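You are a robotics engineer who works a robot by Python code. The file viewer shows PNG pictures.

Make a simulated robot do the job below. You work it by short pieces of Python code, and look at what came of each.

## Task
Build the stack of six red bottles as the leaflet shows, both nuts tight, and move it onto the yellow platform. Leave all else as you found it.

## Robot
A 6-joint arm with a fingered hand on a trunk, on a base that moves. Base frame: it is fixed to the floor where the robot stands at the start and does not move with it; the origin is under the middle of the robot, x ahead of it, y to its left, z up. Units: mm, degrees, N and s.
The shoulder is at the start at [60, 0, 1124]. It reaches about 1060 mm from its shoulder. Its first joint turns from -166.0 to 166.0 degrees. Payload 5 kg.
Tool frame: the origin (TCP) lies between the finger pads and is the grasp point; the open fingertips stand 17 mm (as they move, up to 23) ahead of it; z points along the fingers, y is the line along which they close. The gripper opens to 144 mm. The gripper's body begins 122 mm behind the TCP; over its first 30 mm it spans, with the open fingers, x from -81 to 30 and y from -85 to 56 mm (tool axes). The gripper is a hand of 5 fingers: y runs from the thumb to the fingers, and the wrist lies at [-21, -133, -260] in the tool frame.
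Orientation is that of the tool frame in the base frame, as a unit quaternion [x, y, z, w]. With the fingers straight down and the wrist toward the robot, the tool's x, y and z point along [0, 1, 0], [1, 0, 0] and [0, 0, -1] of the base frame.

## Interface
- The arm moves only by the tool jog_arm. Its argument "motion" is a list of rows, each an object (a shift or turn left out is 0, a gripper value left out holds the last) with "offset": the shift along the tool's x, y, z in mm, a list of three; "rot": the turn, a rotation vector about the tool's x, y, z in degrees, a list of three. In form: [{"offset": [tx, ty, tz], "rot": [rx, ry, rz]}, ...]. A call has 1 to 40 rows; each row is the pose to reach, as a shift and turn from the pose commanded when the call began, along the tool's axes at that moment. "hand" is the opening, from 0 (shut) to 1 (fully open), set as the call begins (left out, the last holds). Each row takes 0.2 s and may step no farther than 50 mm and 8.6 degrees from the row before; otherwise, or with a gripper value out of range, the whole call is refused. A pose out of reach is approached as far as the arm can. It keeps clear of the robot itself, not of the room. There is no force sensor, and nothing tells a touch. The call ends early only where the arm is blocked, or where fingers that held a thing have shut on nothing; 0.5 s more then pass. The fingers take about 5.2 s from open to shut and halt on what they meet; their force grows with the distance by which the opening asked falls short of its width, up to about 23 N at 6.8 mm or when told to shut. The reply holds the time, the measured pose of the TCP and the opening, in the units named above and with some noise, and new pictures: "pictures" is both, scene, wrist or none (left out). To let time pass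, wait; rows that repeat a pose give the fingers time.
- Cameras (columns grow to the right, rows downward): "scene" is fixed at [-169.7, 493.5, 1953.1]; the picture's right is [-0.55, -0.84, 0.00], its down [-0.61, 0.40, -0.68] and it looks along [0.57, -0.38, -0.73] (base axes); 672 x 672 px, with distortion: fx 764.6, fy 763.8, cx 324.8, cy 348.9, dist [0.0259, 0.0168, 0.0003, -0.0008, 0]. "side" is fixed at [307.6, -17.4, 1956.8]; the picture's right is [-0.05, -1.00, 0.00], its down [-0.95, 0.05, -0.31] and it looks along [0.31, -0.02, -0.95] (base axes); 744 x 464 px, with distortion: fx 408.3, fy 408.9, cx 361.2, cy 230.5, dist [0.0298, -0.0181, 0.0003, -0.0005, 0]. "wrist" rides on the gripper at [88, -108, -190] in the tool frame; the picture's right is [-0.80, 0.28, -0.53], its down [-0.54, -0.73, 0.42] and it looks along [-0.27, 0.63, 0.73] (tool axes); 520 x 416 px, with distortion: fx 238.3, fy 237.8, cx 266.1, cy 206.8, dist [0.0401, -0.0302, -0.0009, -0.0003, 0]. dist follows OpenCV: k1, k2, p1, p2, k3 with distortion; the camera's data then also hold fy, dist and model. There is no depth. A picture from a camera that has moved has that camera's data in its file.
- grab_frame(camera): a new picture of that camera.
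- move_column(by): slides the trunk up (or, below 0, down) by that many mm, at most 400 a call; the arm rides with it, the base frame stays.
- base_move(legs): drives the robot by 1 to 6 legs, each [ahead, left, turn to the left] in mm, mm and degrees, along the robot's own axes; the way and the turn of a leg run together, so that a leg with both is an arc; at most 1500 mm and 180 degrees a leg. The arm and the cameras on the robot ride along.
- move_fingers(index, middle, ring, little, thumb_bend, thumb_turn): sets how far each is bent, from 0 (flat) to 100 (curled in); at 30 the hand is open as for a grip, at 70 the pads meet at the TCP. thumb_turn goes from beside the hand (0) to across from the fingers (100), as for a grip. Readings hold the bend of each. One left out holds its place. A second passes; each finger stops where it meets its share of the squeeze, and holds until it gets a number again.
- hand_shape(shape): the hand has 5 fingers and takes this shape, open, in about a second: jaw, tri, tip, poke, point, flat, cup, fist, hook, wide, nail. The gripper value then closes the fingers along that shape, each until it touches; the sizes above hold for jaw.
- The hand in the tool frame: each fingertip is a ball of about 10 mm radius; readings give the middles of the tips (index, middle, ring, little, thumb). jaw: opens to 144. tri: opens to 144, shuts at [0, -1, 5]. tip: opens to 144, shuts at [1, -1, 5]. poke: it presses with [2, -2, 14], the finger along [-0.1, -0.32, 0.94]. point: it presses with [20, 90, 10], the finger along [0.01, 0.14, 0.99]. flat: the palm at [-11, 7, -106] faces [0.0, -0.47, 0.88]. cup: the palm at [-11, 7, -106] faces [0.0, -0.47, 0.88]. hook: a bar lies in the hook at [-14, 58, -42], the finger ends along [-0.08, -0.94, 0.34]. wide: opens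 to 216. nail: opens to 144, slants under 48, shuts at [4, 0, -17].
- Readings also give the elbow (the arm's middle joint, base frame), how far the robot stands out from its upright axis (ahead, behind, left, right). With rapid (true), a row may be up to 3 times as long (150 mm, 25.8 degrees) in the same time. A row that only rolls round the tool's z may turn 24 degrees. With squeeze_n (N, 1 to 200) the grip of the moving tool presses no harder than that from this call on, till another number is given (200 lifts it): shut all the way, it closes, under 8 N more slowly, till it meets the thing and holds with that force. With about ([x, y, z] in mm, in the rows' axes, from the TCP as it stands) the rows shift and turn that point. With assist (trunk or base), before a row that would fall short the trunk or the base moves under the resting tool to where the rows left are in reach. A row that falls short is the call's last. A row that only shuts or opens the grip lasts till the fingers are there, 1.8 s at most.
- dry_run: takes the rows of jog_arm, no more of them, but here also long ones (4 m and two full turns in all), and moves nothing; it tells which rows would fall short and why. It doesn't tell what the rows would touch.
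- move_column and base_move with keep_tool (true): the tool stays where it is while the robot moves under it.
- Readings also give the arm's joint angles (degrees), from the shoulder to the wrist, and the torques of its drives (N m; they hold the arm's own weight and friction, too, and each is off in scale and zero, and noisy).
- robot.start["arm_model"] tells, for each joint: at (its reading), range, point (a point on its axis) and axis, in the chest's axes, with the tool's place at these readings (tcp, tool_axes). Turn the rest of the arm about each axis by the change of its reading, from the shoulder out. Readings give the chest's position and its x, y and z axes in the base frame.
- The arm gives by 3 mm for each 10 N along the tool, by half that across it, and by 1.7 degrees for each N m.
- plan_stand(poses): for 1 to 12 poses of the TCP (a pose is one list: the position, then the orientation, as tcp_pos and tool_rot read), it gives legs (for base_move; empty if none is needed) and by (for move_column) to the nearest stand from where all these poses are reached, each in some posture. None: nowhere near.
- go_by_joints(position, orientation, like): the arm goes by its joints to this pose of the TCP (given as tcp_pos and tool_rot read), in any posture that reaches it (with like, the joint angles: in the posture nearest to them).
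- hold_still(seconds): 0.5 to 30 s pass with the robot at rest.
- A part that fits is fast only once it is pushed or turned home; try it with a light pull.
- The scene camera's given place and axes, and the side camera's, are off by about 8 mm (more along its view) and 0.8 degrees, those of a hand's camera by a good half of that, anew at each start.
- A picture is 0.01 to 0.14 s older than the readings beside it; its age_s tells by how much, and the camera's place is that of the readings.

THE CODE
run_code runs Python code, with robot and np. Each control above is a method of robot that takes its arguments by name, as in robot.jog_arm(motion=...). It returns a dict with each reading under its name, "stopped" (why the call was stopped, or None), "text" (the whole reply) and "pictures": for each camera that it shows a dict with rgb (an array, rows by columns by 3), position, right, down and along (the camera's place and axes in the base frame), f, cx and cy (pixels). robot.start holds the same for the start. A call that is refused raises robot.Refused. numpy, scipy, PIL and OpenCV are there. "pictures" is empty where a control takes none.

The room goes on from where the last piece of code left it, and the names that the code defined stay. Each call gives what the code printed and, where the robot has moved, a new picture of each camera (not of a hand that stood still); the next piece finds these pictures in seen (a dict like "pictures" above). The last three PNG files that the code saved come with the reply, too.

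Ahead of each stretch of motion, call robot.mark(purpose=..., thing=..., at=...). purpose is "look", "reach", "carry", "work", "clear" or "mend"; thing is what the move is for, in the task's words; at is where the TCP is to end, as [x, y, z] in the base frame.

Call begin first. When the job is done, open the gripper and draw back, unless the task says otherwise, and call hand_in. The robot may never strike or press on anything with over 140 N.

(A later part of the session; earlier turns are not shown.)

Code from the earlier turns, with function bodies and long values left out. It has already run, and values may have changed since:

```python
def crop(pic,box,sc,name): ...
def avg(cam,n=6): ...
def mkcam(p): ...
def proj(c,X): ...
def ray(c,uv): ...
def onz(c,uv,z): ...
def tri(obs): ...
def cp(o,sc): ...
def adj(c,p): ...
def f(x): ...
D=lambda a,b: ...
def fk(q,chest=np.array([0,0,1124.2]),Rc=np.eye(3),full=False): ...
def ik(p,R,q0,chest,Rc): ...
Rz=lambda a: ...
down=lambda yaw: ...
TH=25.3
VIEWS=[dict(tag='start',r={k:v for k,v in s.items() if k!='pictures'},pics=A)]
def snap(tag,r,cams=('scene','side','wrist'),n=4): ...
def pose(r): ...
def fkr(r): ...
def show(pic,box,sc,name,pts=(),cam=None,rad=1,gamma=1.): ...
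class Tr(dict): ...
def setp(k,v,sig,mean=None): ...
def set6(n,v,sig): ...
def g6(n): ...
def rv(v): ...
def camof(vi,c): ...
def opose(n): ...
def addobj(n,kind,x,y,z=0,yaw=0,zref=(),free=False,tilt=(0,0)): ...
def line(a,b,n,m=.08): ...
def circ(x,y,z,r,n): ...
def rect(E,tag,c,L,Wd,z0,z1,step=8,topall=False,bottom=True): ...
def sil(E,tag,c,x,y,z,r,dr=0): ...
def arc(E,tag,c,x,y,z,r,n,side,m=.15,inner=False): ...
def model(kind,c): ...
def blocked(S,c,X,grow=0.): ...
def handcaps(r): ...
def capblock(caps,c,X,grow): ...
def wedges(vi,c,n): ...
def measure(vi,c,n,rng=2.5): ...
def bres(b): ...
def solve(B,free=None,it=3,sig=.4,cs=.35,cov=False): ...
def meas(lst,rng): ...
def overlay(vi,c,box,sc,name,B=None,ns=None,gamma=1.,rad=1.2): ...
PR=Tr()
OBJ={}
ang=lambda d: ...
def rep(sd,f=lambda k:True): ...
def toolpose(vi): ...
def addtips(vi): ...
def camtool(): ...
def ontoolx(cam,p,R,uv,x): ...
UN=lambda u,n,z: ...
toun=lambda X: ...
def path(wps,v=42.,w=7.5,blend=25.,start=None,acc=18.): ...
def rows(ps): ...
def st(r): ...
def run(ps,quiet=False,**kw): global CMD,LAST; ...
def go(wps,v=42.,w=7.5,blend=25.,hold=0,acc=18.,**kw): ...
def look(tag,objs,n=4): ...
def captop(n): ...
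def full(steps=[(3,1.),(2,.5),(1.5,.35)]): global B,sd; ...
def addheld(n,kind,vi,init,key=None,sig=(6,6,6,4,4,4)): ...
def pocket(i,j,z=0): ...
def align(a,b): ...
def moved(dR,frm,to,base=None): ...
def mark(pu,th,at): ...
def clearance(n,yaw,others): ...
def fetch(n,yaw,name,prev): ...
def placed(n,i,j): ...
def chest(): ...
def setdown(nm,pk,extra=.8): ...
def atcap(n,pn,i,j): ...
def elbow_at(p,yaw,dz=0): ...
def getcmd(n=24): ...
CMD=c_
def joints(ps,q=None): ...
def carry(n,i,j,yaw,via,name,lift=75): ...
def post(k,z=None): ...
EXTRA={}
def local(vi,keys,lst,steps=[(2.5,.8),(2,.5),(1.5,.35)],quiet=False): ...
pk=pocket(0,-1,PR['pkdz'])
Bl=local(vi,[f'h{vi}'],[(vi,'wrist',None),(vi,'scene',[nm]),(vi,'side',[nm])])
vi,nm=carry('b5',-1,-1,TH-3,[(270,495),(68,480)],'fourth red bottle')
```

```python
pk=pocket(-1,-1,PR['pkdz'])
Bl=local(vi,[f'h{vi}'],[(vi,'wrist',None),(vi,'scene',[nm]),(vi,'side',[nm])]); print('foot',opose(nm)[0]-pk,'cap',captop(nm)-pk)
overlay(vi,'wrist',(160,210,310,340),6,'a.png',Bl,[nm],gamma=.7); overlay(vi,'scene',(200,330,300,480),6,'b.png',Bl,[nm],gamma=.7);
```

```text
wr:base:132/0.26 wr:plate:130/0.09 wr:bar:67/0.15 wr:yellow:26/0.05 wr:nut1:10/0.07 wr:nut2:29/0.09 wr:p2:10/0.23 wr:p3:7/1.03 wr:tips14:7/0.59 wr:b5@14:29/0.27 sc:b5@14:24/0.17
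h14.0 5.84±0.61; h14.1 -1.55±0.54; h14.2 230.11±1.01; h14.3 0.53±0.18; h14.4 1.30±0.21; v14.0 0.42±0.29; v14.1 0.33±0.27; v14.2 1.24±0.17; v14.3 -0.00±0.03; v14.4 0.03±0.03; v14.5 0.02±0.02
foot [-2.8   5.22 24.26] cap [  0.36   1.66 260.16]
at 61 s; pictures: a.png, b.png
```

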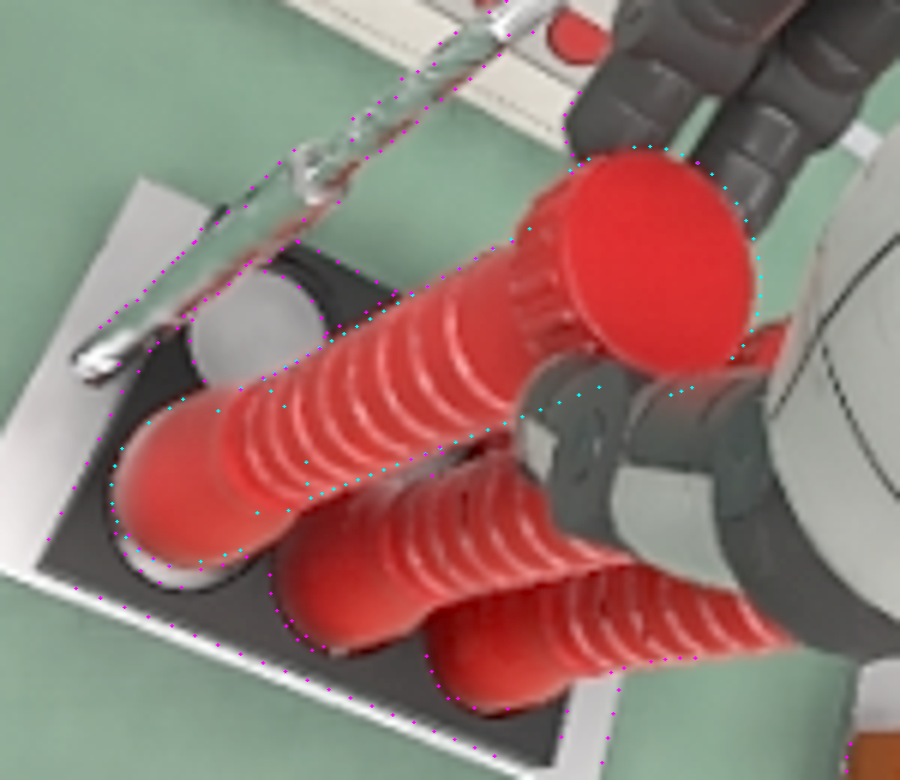

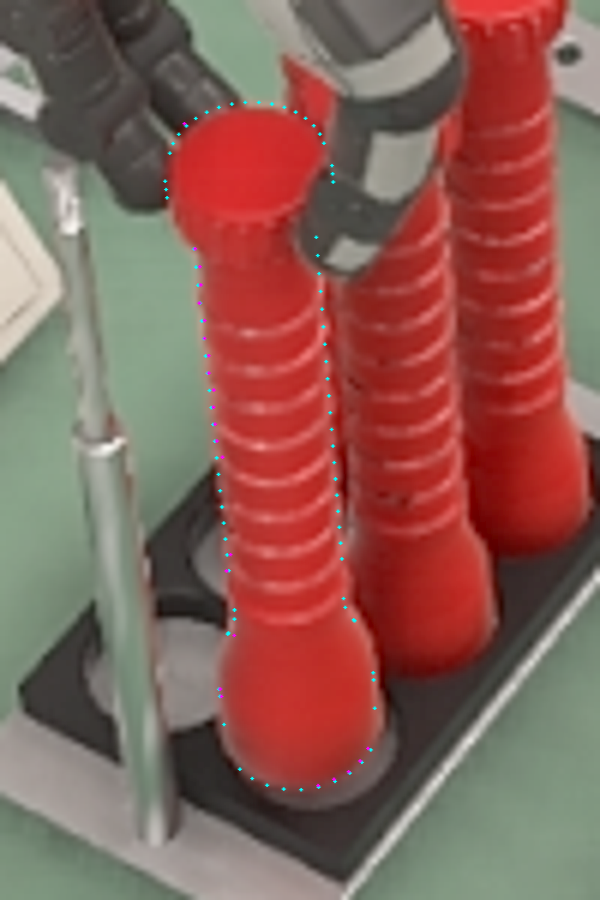

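```python
PR['h14.0']=4.7; PR['h14.4']=1.05; PR['h14.1']=-1.2
setdown(nm,pk+[-.6,0,0])
OFF=np.array([0,0,0.])
r=fetch('b6',TH-25,'fifth red bottle','fourth red bottle')
e=atcap('b6','p4',-1,-1)
```

```text
t 62.1 stop None tcp [ 530.4  170.2 1090.6] err [-0.33  1.34  2.88] [0.24 0.1  0.13] gap 31.9 
 tips [[12.3, 25.5, 4.7], [-12.4, 25.5, 5.6], [-35.0, -6.7, -93.1], [-52.0, -6.9, -99.5], [-0.5, -26.2, 4.4]] 
 q [-34.0, -6.5, 0.0, 120.3, -45.7, 45.8, 43.9] tq [-2.37, -13.47, 1.28, -12.64, -0.29, -1.15, -0.14] chest z 1123.6
wr:base:133/0.26 wr:plate:117/0.07 wr:bar:69/0.11 wr:yellow:23/0.08 wr:nut1:8/0.11 wr:nut2:28/0.14 wr:p2:11/0.29 wr:p3:6/0.61 wr:tips15:7/0.63 wr:b5@15:26/0.29 sc:b5@15:21/0.33
h15.0 4.41±0.52; h15.1 -1.82±0.55; h15.2 230.20±1.05; h15.3 0.67±0.20; h15.4 0.98±0.19; v15.0 0.19±0.28; v15.1 0.01±0.28; v15.2 0.48±0.17; v15.3 0.00±0.04; v15.4 0.04±0.03; v15.5 0.01±0.02
foot [-1.19  1.08  2.25] cap [ -0.01  -0.15 238.19]
gap 49.7
t 69.1 stop None tcp [ 995.2 -205.2 1087.5] err [ 2.45 -0.53  0.48] [-0.08  0.08 -0.14] gap 49.5 
 tips [[11.9, 35.1, 5.6], [-12.5, 34.8, 4.5], [-34.9, -10.4, -79.4], [-51.7, -12.6, -88.2], [0.1, -35.4, 4.1]] 
 q [23.2, 37.5, 0.0, 62.5, -13.0, 50.2, -13.4] tq [-3.04, -35.27, 1.01, -16.08, 0.86, -2.09, -0.11] chest z 1123.6
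wr:b3:55/0.29 wr:b6:53/0.36 wr:yellow:13/0.18 wr:H:11/0.07 wr:tips16:16/0.67 sc:p1:37/0.16 sc:p2:48/0.15 sc:p3:6/0.25 sc:p4:37/0.15 si:p1:47/0.21 si:p2:10/0.19 si:p3:33/0.29 si:p4:49/0.22
p1.0 624.90±0.20; p1.1 98.46±0.13; p2.0 577.85±0.22; p2.1 74.82±0.16; p3.0 556.38±0.30; p3.1 122.11±0.28; p4.0 532.41±0.17; p4.1 169.51±0.14; v16.0 0.41±0.27; v16.1 1.20±0.21; v16.2 -0.07±0.25; v16.3 0.04±0.04; v16.4 -0.03±0.04; v16.5 -0.00±0.04
[ 0.7  -0.98 -0.1 ] cap in tool [ 0.98 -0.1  -4.1 ] {'p1': array([0.98, 0.21]), 'p2': array([ 0.87, -1.14]), 'p3': array([ 1.69, -0.79]), 'p4': array([ 0.  , -0.33])}
at 69 s; pictures: scene, wrist, side
```

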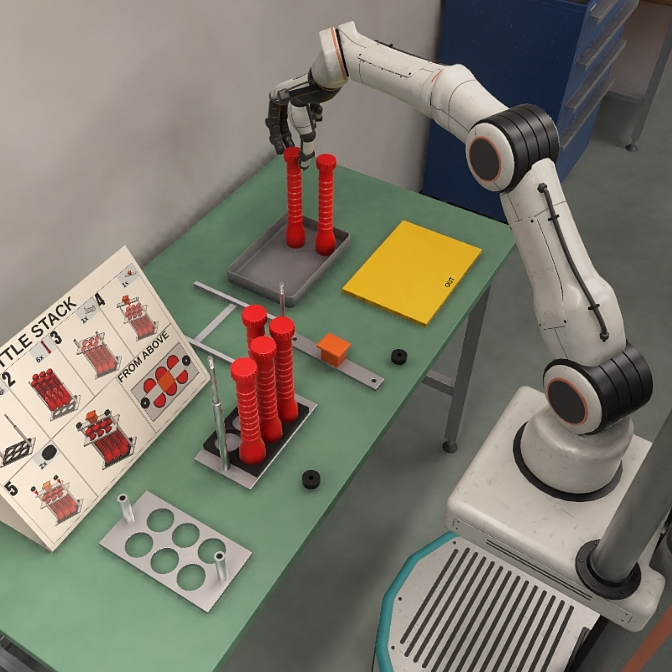

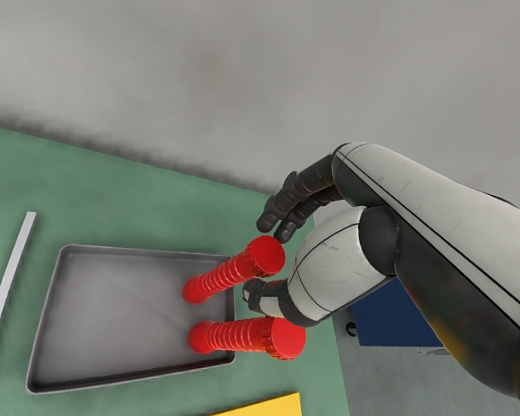

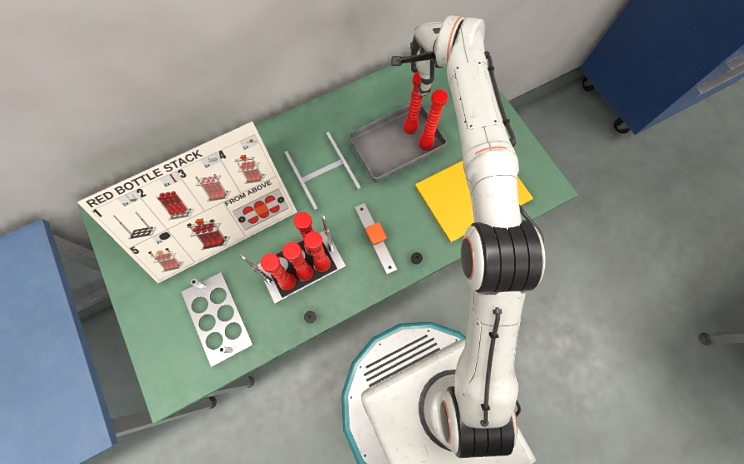

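```python
OFF=np.array([-.6,.7,0])
vi,nm=carry('b6',0,1,TH+45,[(116,675)],'fifth red bottle',lift=70)
overlay(vi,'wrist',(160,210,310,340),6,'a.png',None,[nm],gamma=.7); overlay(vi,'scene',(190,300,300,460),5.5,'b.png',None,[nm],gamma=.7);
```

```text
clear [28. 10. 31.  7. 30. 69. 69.]
gap 29.2 [[13.5, 23.2, 6.0], [-12.2, 23.8, 7.3], [-34.8, -8.8, -87.9], [-50.2, -9.6, -95.0], [-1.4, -28.4, 4.2]]
t 75.8 stop None tcp [ 598.   144.9 1112. ] err [-2.2   0.74 -0.76] [-0.19  0.27 -0.11] gap 28.4 
 tips [[11.9, 22.4, 5.7], [-11.4, 22.8, 4.3], [-34.9, -7.1, -92.9], [-52.1, -7.5, -99.6], [0.3, -28.1, 4.5]] 
 q [-9.5, 0.9, 0.0, 109.2, 18.2, 51.2, -68.8] tq [-2.34, -19.44, 0.86, -15.77, 2.49, -0.59, -0.15] chest z 1122.8
wr:base:170/0.22 wr:plate:169/0.12 wr:bar:3/0.04 wr:nut2:17/0.26 wr:H:24/0.05 wr:p1:22/0.32 wr:p2:22/0.35 wr:p3:25/0.38 wr:p4:63/0.42 wr:tips17:5/0.47 wr:b6@17:7/0.23 sc:b6@17:26/0.13 si:b6@17:11/0.09
h17.0 -3.58±0.95; h17.1 -0.67±0.42; h17.2 232.51±0.46; h17.3 0.02±0.17; h17.4 -1.17±0.30; v17.0 0.43±0.15; v17.1 1.24±0.14; v17.2 1.09±0.13; v17.3 0.08±0.02; v17.4 -0.07±0.02; v17.5 0.05±0.02
tool err [ 0.54 -0.22 -1.01] foot [ 0.75 -3.64 21.47] cap [ -2.24  -1.39 257.39]
at 76 s; pictures: scene, wrist, side, a.png, b.png
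```

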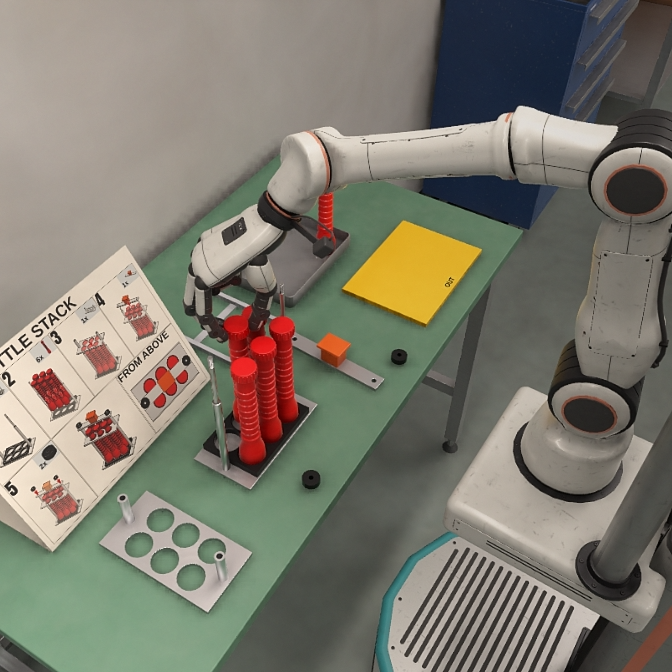

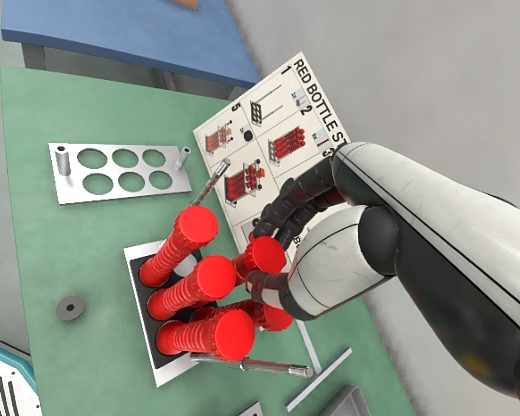

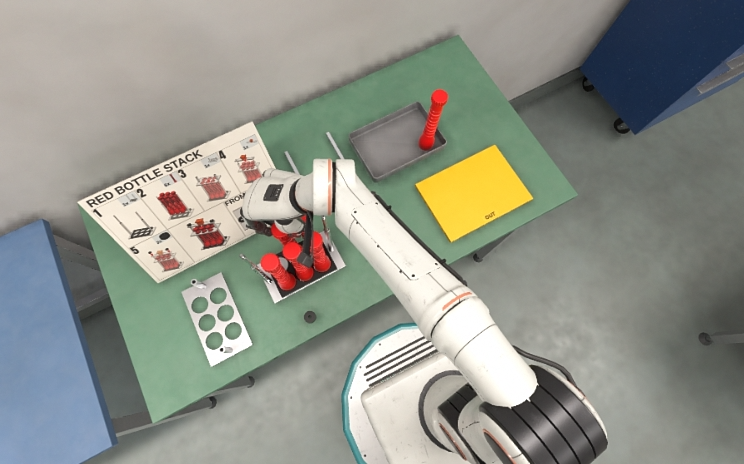

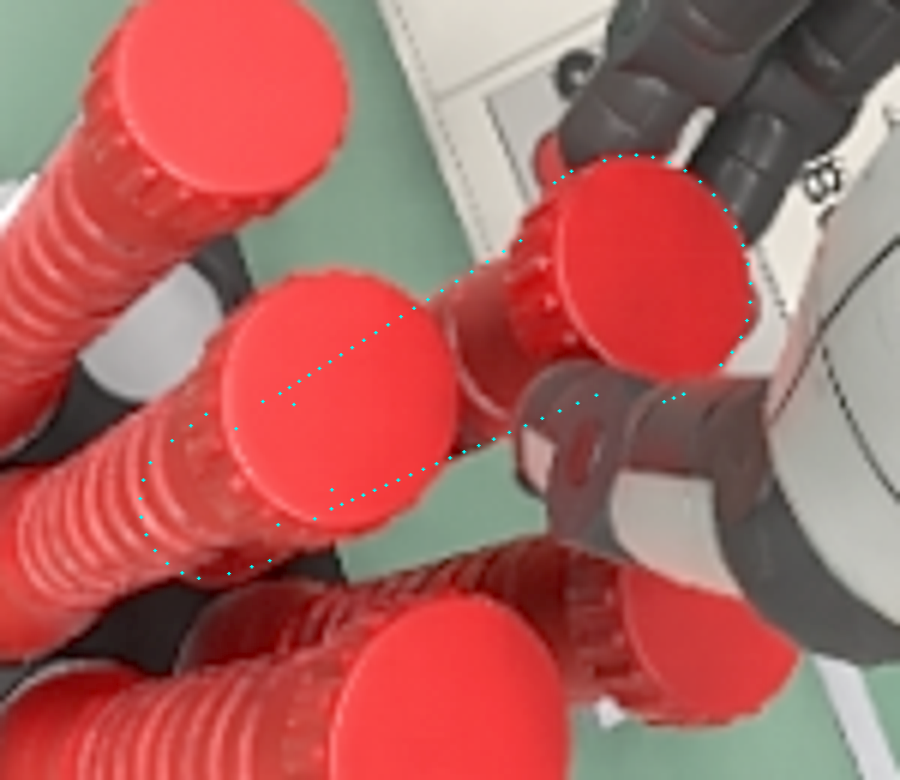

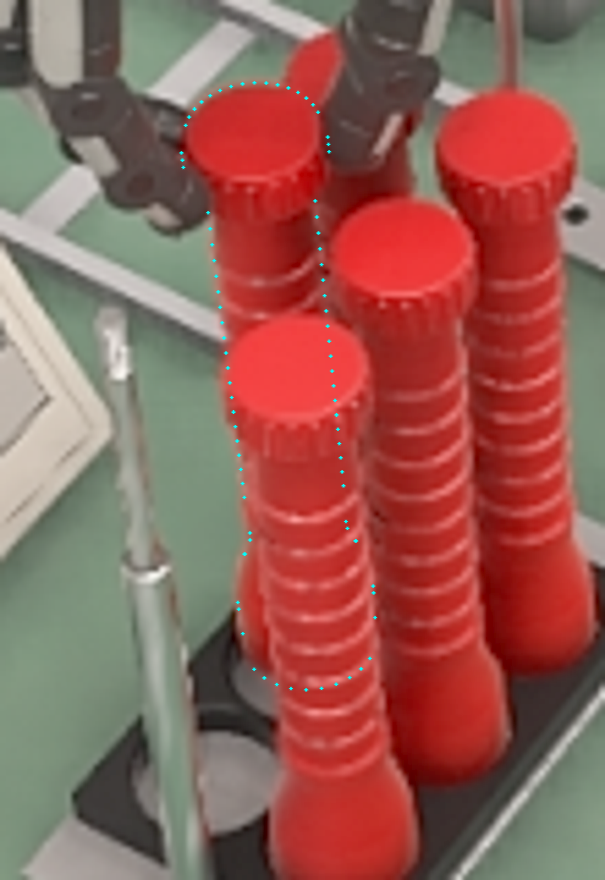

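```python
pk=pocket(0,1,PR['pkdz'])
Bl=local(vi,[f'h{vi}'],[(vi,'wrist',None),(vi,'scene',[nm]),(vi,'side',[nm])]); print('foot',opose(nm)[0]-pk,'cap',captop(nm)-pk)
overlay(vi,'wrist',(140,260,260,365),9,'a.png',Bl,[nm,'p1','p2','p3'],gamma=.6); overlay(vi,'side',(255,205,340,300),11,'b.png',Bl,[nm,'p4'],gamma=.7);
```

```text
wr:base:170/0.22 wr:plate:169/0.12 wr:bar:3/0.05 wr:nut2:17/0.26 wr:H:24/0.05 wr:p1:22/0.31 wr:p2:21/0.35 wr:p3:25/0.37 wr:p4:63/0.40 wr:tips17:5/0.47 wr:b6@17:7/0.23 sc:b6@17:26/0.13 si:b6@17:11/0.09
h17.0 -3.57±0.95; h17.1 -0.69±0.42; h17.2 232.52±0.46; h17.3 0.02±0.17; h17.4 -1.17±0.30; v17.0 0.44±0.15; v17.1 1.25±0.14; v17.2 1.09±0.13; v17.3 0.08±0.02; v17.4 -0.07±0.02; v17.5 0.05±0.02
foot [ 0.74 -3.66 21.46] cap [ -2.23  -1.39 257.38]
at 76 s; pictures: a.png, b.png
```

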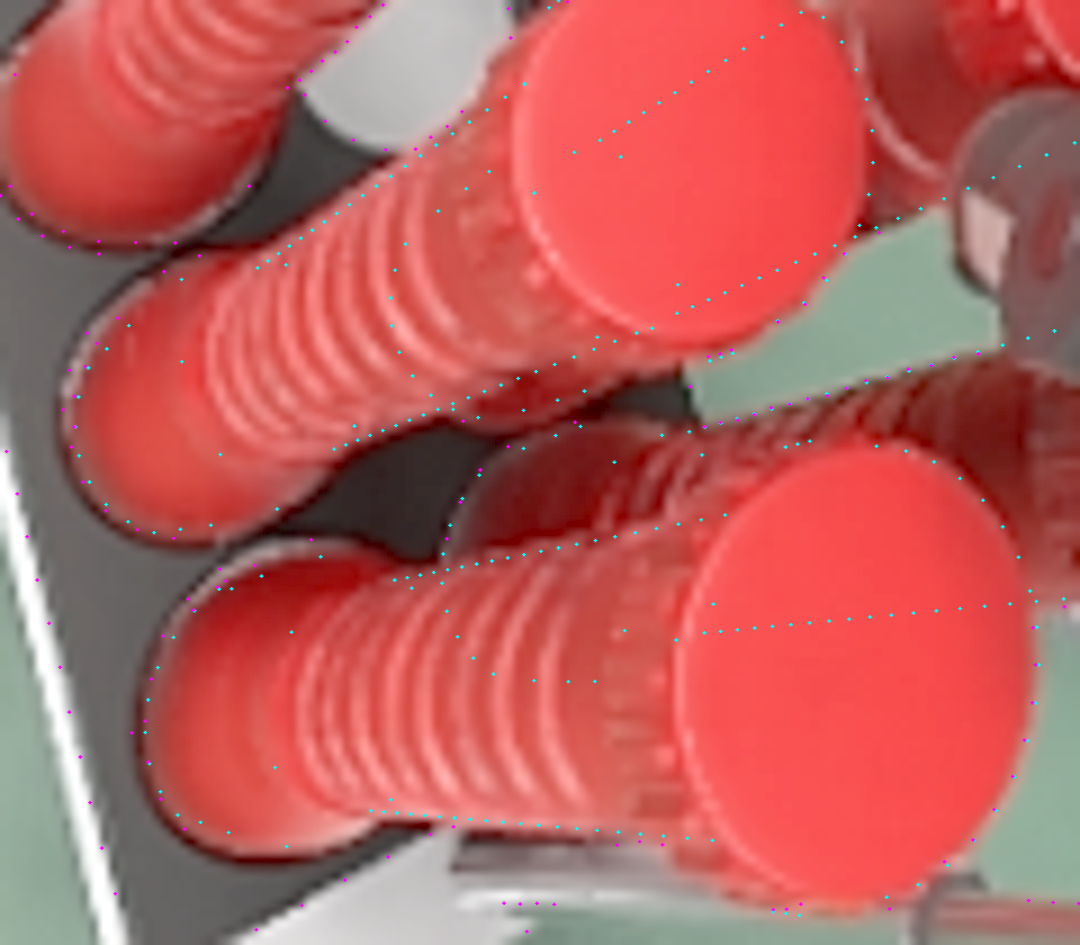

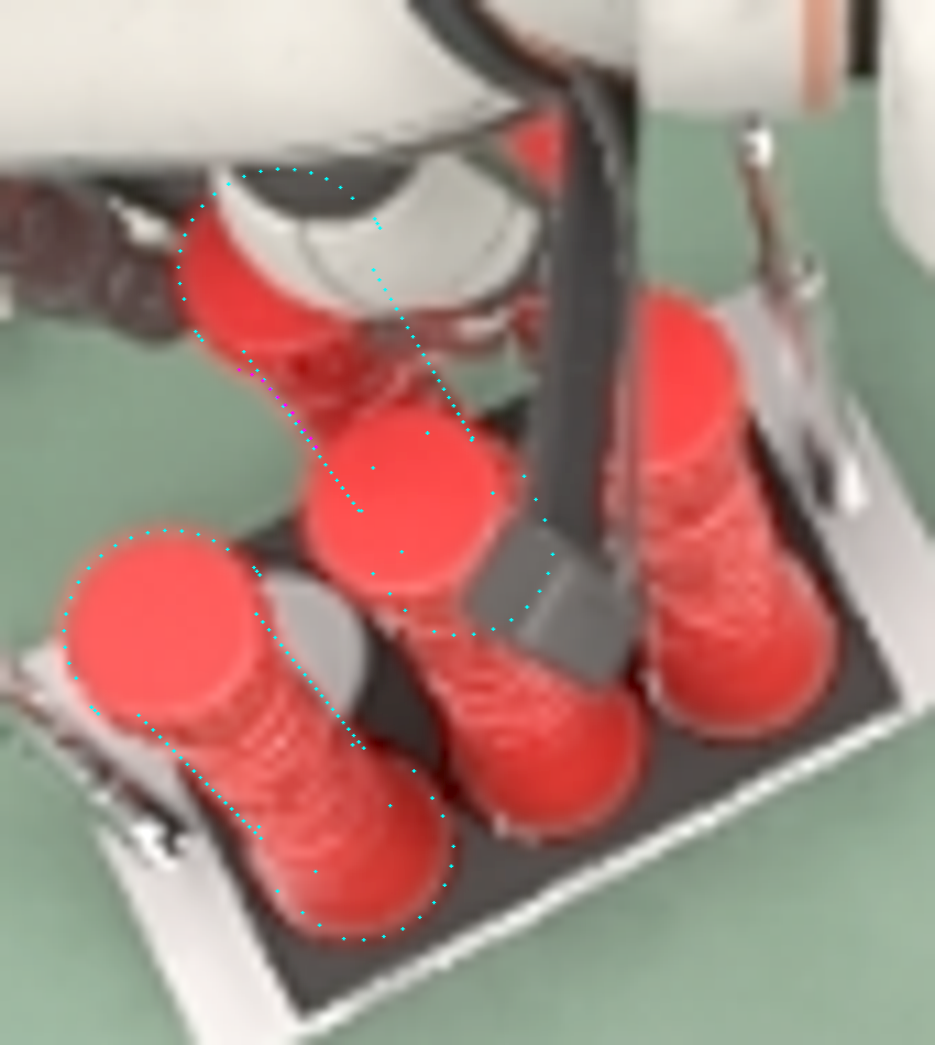

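```python
setdown(nm,pk+[-.5,.3,0],extra=-.3)
overlay(len(VIEWS)-1,'wrist',(160,210,310,340),6,'a.png',None,[VIEWS[-1]['objs'][-1]],gamma=.7); overlay(len(VIEWS)-1,'scene',(190,300,300,460),5.5,'b.png',None,[VIEWS[-1]['objs'][-1]],gamma=.7);
```

```text
t 77.1 stop None tcp [ 602.5  145.6 1091.9] err [ 0.6  -0.27  0.28] [-0.23 -0.19 -0.22] gap 28.5 
 tips [[11.9, 22.4, 5.7], [-11.4, 22.8, 4.3], [-34.9, -7.1, -92.9], [-52.1, -7.5, -99.6], [0.3, -28.1, 4.5]] 
 q [-9.1, 2.2, 0.0, 110.8, 21.9, 48.4, -71.3] tq [-2.75, -20.72, 0.86, -14.8, 2.41, -0.61, -0.14] chest z 1122.8
wr:base:165/0.24 wr:plate:167/0.11 wr:nut2:19/0.20 wr:H:20/0.07 wr:p1:22/0.38 wr:p2:20/0.38 wr:p3:25/0.52 wr:p4:65/0.75 wr:tips18:5/0.80 wr:b6@18:5/0.13 sc:b6@18:30/0.13 si:b6@18:10/0.15
h18.0 1.68±1.13; h18.1 -0.31±0.49; h18.2 232.15±0.43; h18.3 -0.28±0.19; h18.4 0.16±0.32; v18.0 0.24±0.14; v18.1 1.70±0.13; v18.2 -0.18±0.12; v18.3 -0.05±0.02; v18.4 0.02±0.02; v18.5 0.07±0.02
foot [-2.02  2.52  1.01] cap [  0.6   -0.67 236.92]
at 77 s; pictures: scene, wrist, side, a.png, b.png
```

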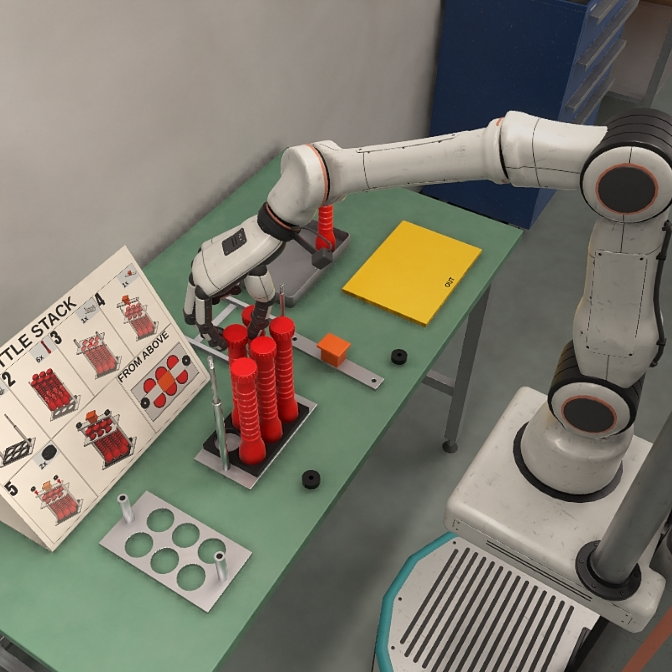

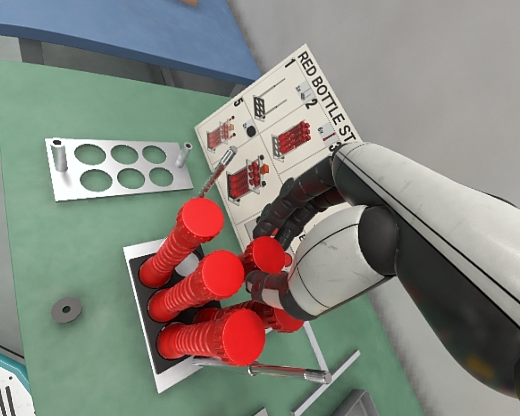

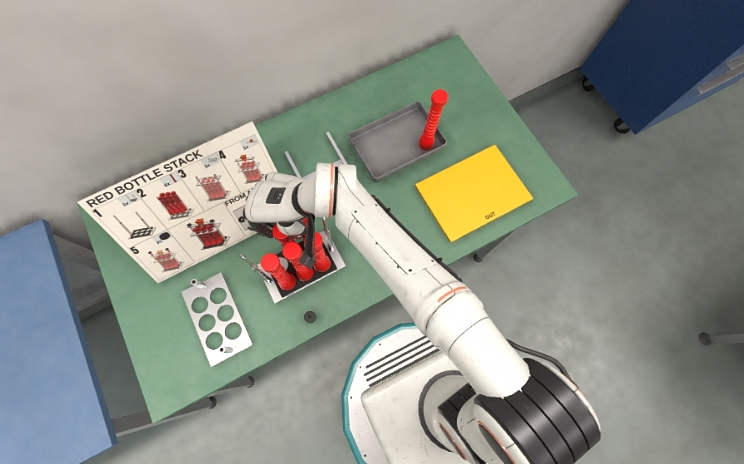

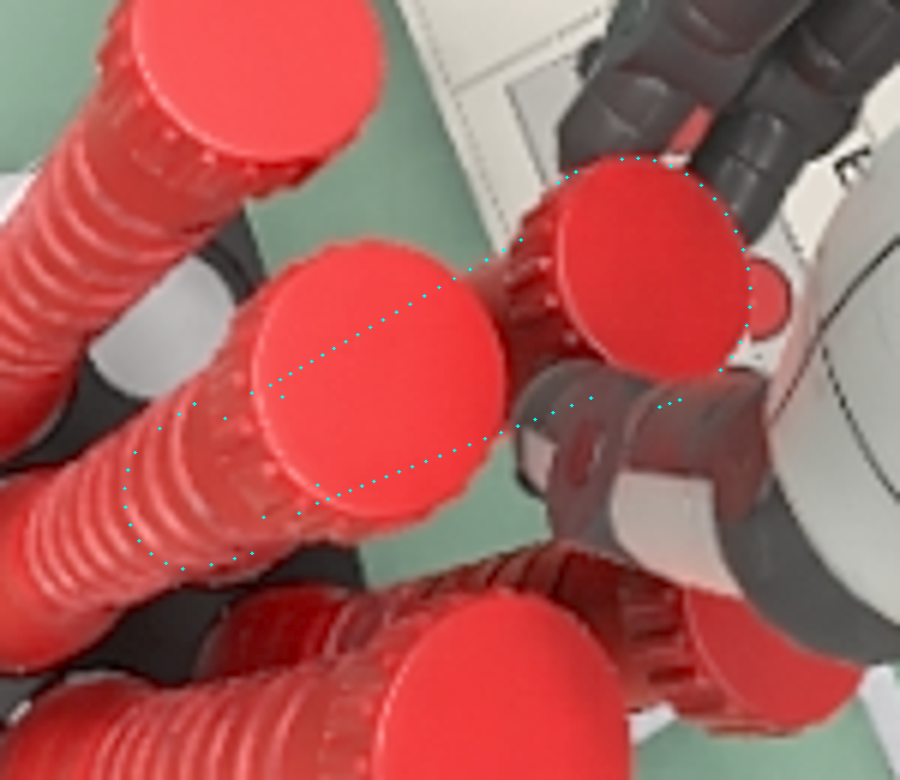

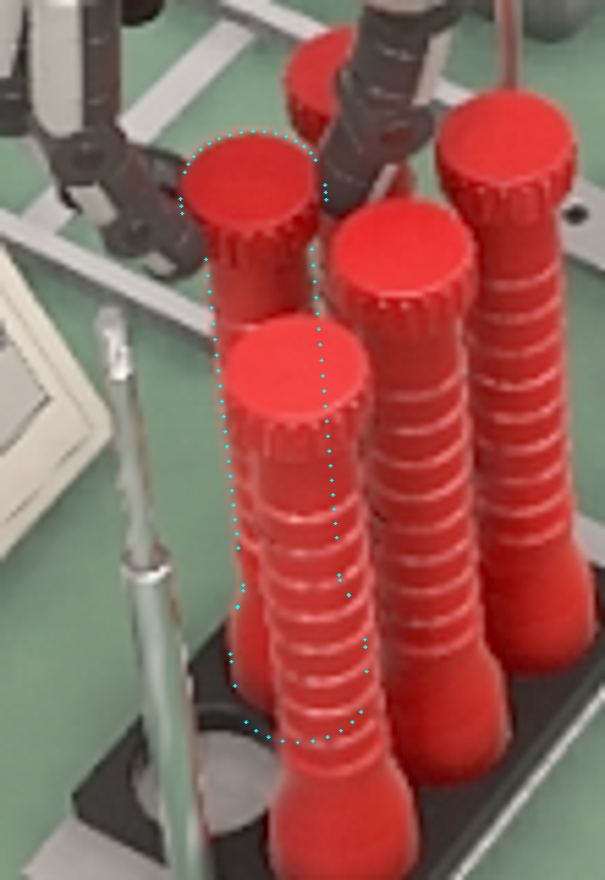

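```python
OFF=np.array([.6,-.4,-.6])
r=fetch('b3',TH+10,'sixth red bottle','fifth red bottle')
e=atcap('b3','p5',0,1)
assert np.linalg.norm(e-[0,.3,-3.7])<2.5
OFF=np.array([-.6,.3,-.5])
vi,nm=carry('b3',-1,1,TH+45,[(68,676)],'sixth red bottle',lift=70)
overlay(vi,'wrist',(160,210,310,340),6,'a.png',None,[nm],gamma=.7); overlay(vi,'scene',(180,310,290,470),5.5,'b.png',None,[nm],gamma=.7);
```

```text
gap 50.2
t 83.8 stop None tcp [ 933.7 -245.9 1087.5] err [-0.88  0.39 -0.12] [-0.31 -0.1   0.03] gap 50.4 
 tips [[11.9, 35.0, 5.2], [-12.8, 34.4, 4.8], [-34.2, -10.5, -79.1], [-52.2, -11.9, -87.5], [-0.1, -35.7, 3.8]] 
 q [33.2, 34.6, 0.0, 66.8, 13.9, 64.2, -75.7] tq [-3.0, -33.36, 0.88, -15.85, 2.76, -0.48, -0.14] chest z 1124.0
wr:b3:43/0.24 wr:yellow:32/0.05 wr:H:43/0.08 wr:tips19:15/0.70 sc:p1:25/0.16 sc:p2:48/0.16 sc:p3:4/0.18 sc:p4:10/0.46 sc:p5:41/0.16 si:p1:46/0.23 si:p2:10/0.22 si:p3:12/0.52 si:p4:47/0.22 si:p5:40/0.30
p1.0 624.95±0.21; p1.1 98.50±0.15; p2.0 577.84±0.23; p2.1 74.78±0.16; p3.0 559.16±0.69; p3.1 123.82±0.50; p4.0 532.59±0.25; p4.1 169.70±0.21; p5.0 602.95±0.20; p5.1 145.52±0.13; v19.0 -0.88±0.32; v19.1 0.18±0.26; v19.2 -0.39±0.33; v19.3 -0.07±0.03; v19.4 -0.03±0.05; v19.5 0.01±0.03
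[-0.46  0.18  1.18] cap in tool [-1.1   1.13 -2.22] {'p1': array([1.03, 0.24]), 'p2': array([ 0.86, -1.18]), 'p3': array([4.46, 0.92]), 'p4': array([ 0.18, -0.15]), 'p5': array([1.31, 0.32])}
clear [39. 75. 28.  8. 10. 20. 85.]
gap 30.9 [[12.0, 23.8, 5.9], [-12.6, 25.9, 5.2], [-34.9, -9.3, -85.1], [-50.6, -10.8, -93.7], [0.5, -27.0, 3.7]]
t 90.7 stop None tcp [ 578.4  190.1 1112.7] err [ 0.49 -1.4  -0.56] [-0.36 -0.05  0.12] gap 29.3 
 tips [[12.9, 24.7, 6.1], [-12.6, 25.9, 5.2], [-35.1, -6.7, -92.8], [-53.1, -7.1, -99.9], [0.5, -27.0, 3.7]] 
 q [-16.1, 2.3, 0.0, 107.5, 15.4, 47.6, -60.0] tq [-2.42, -21.38, 1.1, -15.6, 2.29, -0.87, -0.15] chest z 1123.8
wr:base:148/0.27 wr:plate:165/0.08 wr:nut2:12/0.13 wr:H:20/0.12 wr:p1:32/0.26 wr:p2:29/0.41 wr:p4:30/0.82 wr:p5:21/0.62 wr:tips20:8/0.56 wr:b3@20:11/0.36 sc:b3@20:12/0.08 si:b3@20:3/0.62
h20.0 -4.59±1.92; h20.1 1.17±0.56; h20.2 231.46±0.59; h20.3 -0.22±0.20; h20.4 -1.23±0.58; v20.0 0.53±0.18; v20.1 1.36±0.15; v20.2 0.71±0.13; v20.3 -0.09±0.02; v20.4 -0.07±0.02; v20.5 0.00±0.02
tool err [ 0.31  0.34 -1.48] foot [ 3.74 -1.89 22.57] cap [ -1.48   0.12 258.45]
at 91 s; pictures: scene, wrist, side, a.png, b.png
```

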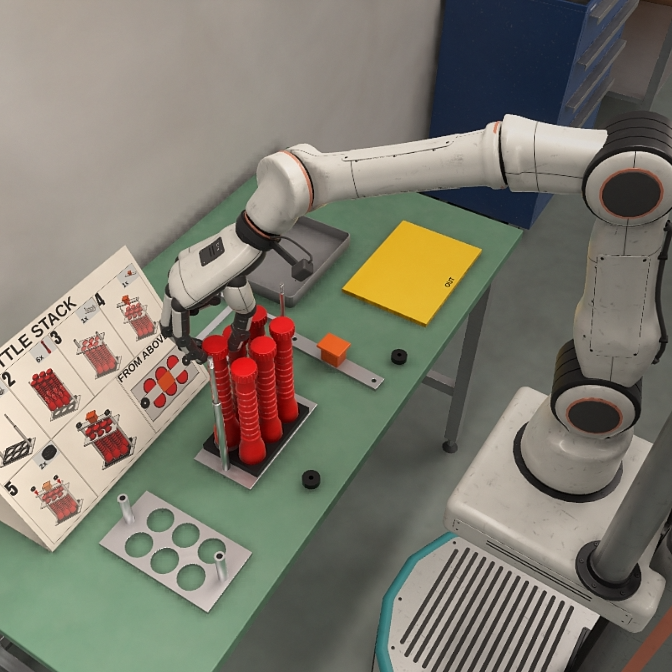

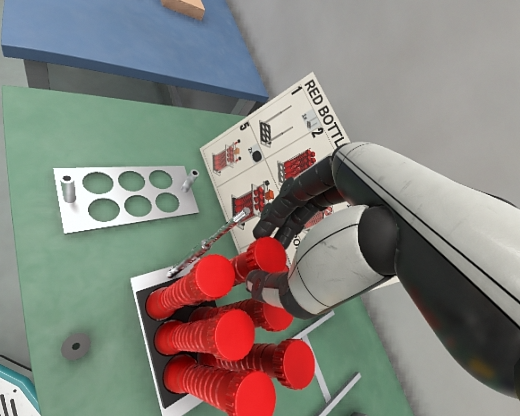

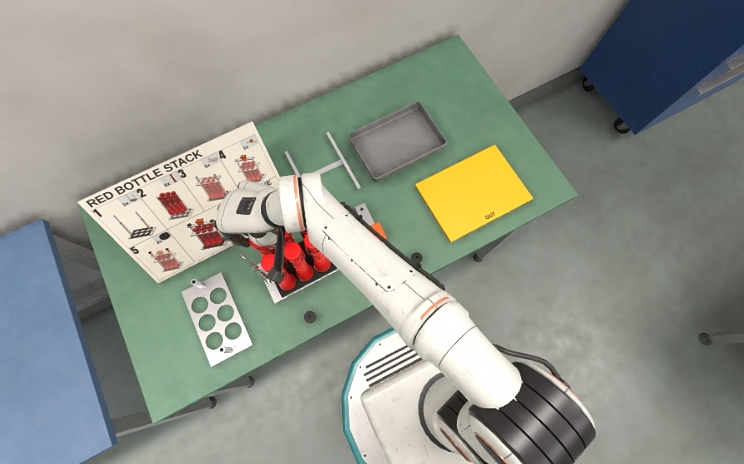

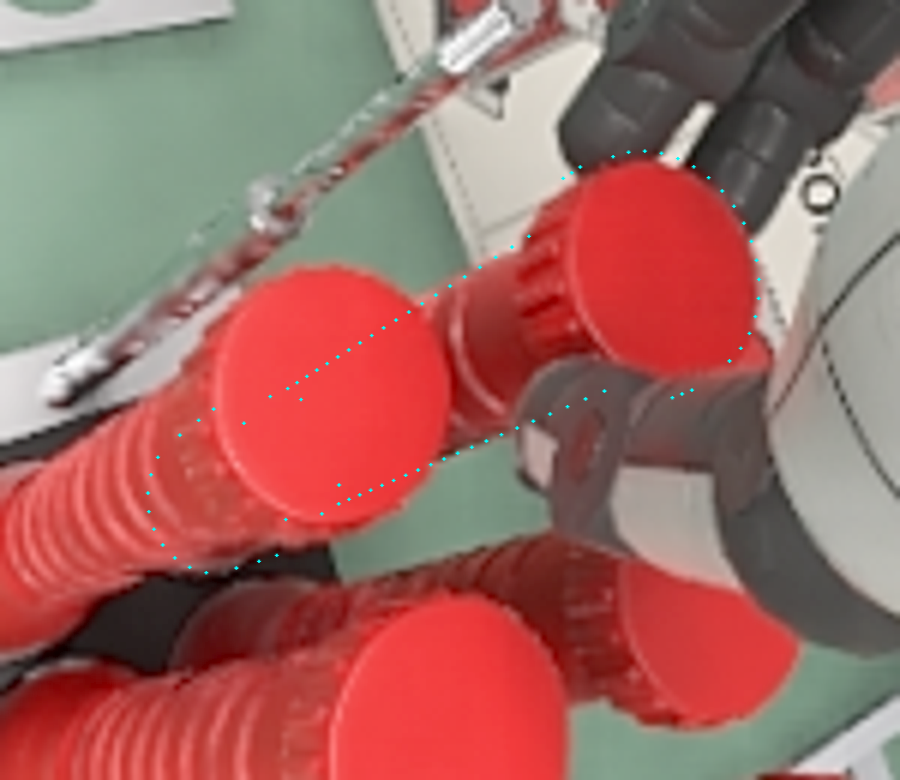

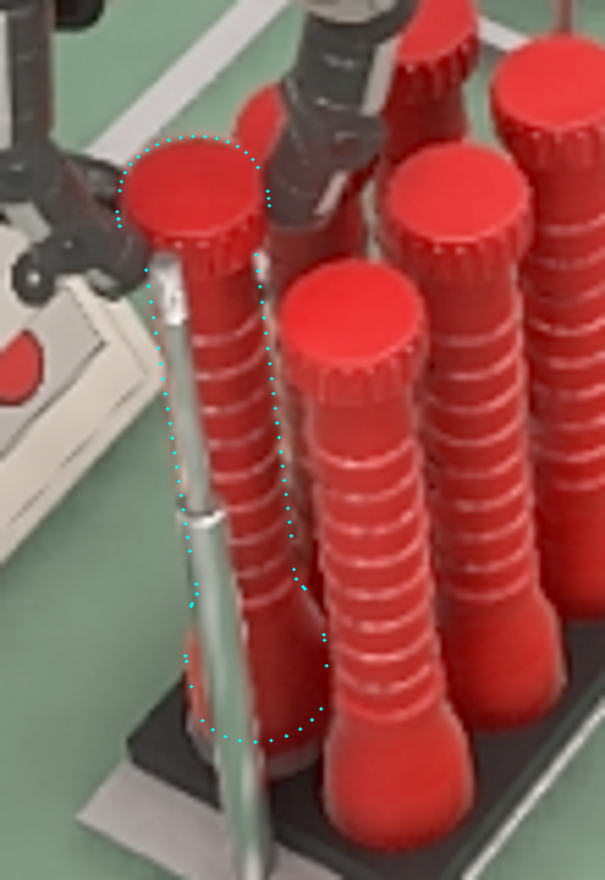

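```python
pk=pocket(-1,1,PR['pkdz']); PR['p3.0']=556.2; PR['p3.1']=122.1
set6('h20',[-.5,.5,231.5,0,0,0],(1.2,3,6,4,4,0))
Bl=local(vi,[f'h{vi}'],[(vi,'wrist',None),(vi,'scene',[nm]),(vi,'side',[nm])]); print('foot',opose(nm)[0]-pk,'cap',captop(nm)-pk)
overlay(vi,'scene',(200,400,290,480),11,'b.png',Bl,[nm,'p4'],gamma=.55);
overlay(14,'scene',(200,400,290,480),11,'a.png',None,['b5@14'],gamma=.55);
```

```text
wr:base:147/0.26 wr:plate:165/0.09 wr:nut2:12/0.14 wr:H:20/0.13 wr:p1:32/0.30 wr:p2:29/0.41 wr:p3:4/0.54 wr:p4:30/0.76 wr:p5:22/0.59 wr:tips20:8/0.56 wr:b3@20:11/0.65 sc:b3@20:11/0.11 si:b3@20:4/0.80
h20.0 -1.17±1.08; h20.1 0.94±0.76; h20.2 231.90±0.53; h20.3 -0.22±0.25; h20.4 -0.26±0.33; v20.0 0.66±0.17; v20.1 1.41±0.15; v20.2 0.72±0.13; v20.3 -0.09±0.02; v20.4 -0.09±0.02; v20.5 0.01±0.02
foot [ 0.46 -0.99 22.14] cap [ -0.94  -0.31 258.08]
at 91 s; pictures: b.png, a.png
```

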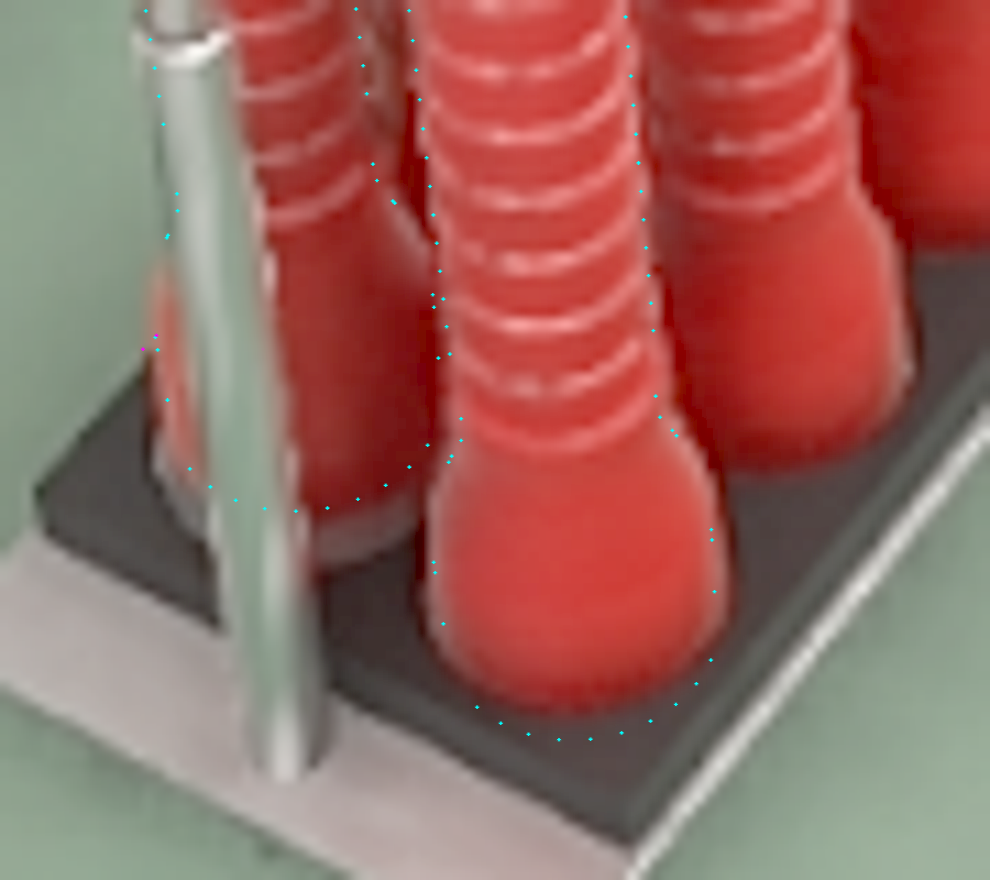

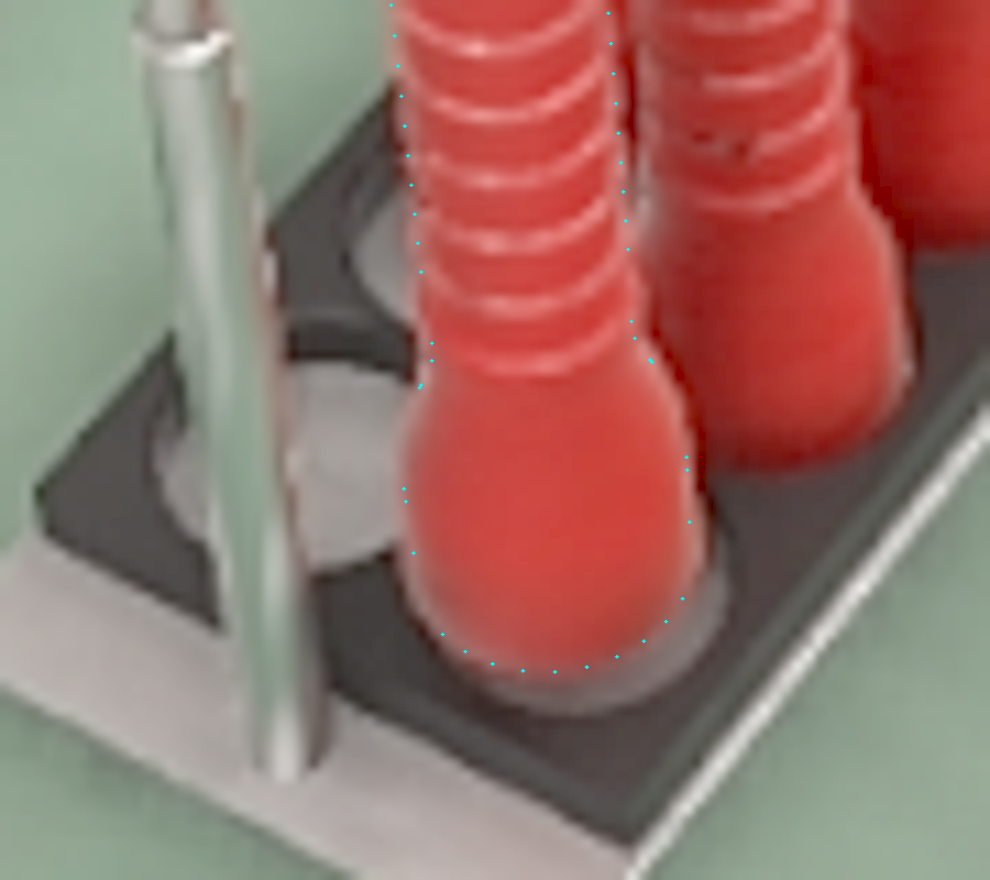

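```python
PR['h20.0']=0; PR['h20.4']=0
setdown(nm,pk+[-.4,.2,0],extra=0)
```

```text
t 92.1 stop None tcp [ 578.   191.6 1090.7] err [-0.55 -0.38 -0.42] [-0.44 -0.15  0.12] gap 29.4 
 tips [[12.9, 24.7, 6.1], [-11.6, 25.2, 6.0], [-35.1, -6.7, -92.8], [-53.1, -7.1, -99.9], [0.5, -27.0, 3.7]] 
 q [-16.1, 3.3, 0.0, 109.4, 17.9, 44.7, -61.4] tq [-1.7, -19.47, 0.93, -15.01, 2.01, -0.93, -0.22] chest z 1123.8
wr:base:135/0.21 wr:plate:167/0.10 wr:nut2:8/0.10 wr:H:21/0.16 wr:p1:32/0.30 wr:p2:24/0.45 wr:p3:7/0.73 wr:p4:28/0.70 wr:p5:19/0.57 wr:tips21:9/0.41 wr:b3@21:7/0.24 sc:b3@21:12/0.04 si:b3@21:4/0.56
h21.0 -5.25±2.80; h21.1 4.70±1.16; h21.2 232.22±0.53; h21.3 -1.23±0.32; h21.4 -1.16±0.76; v21.0 0.43±0.16; v21.1 0.76±0.14; v21.2 0.34±0.13; v21.3 -0.06±0.02; v21.4 -0.07±0.02; v21.5 0.00±0.02
foot [6.44 0.86 1.27] cap [  0.04  -1.12 237.12]
Traceback (most recent call last):
  File "code37", line 3, in <module>
    setdown(nm,pk+[-.4,.2,0],extra=0)
    ~~~~~~~^^^^^^^^^^^^^^^^^^^^^^^^^^
  File "code21", line 9, in setdown
    e=opose(n2)[0]-pk; print('foot',e,'cap',captop(n2)-pk); assert np.linalg.norm(e)<4.5
                                                                   ^^^^^^^^^^^^^^^^^^^^^
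AssertionError
at 92 s; pictures: scene, wrist, side
```

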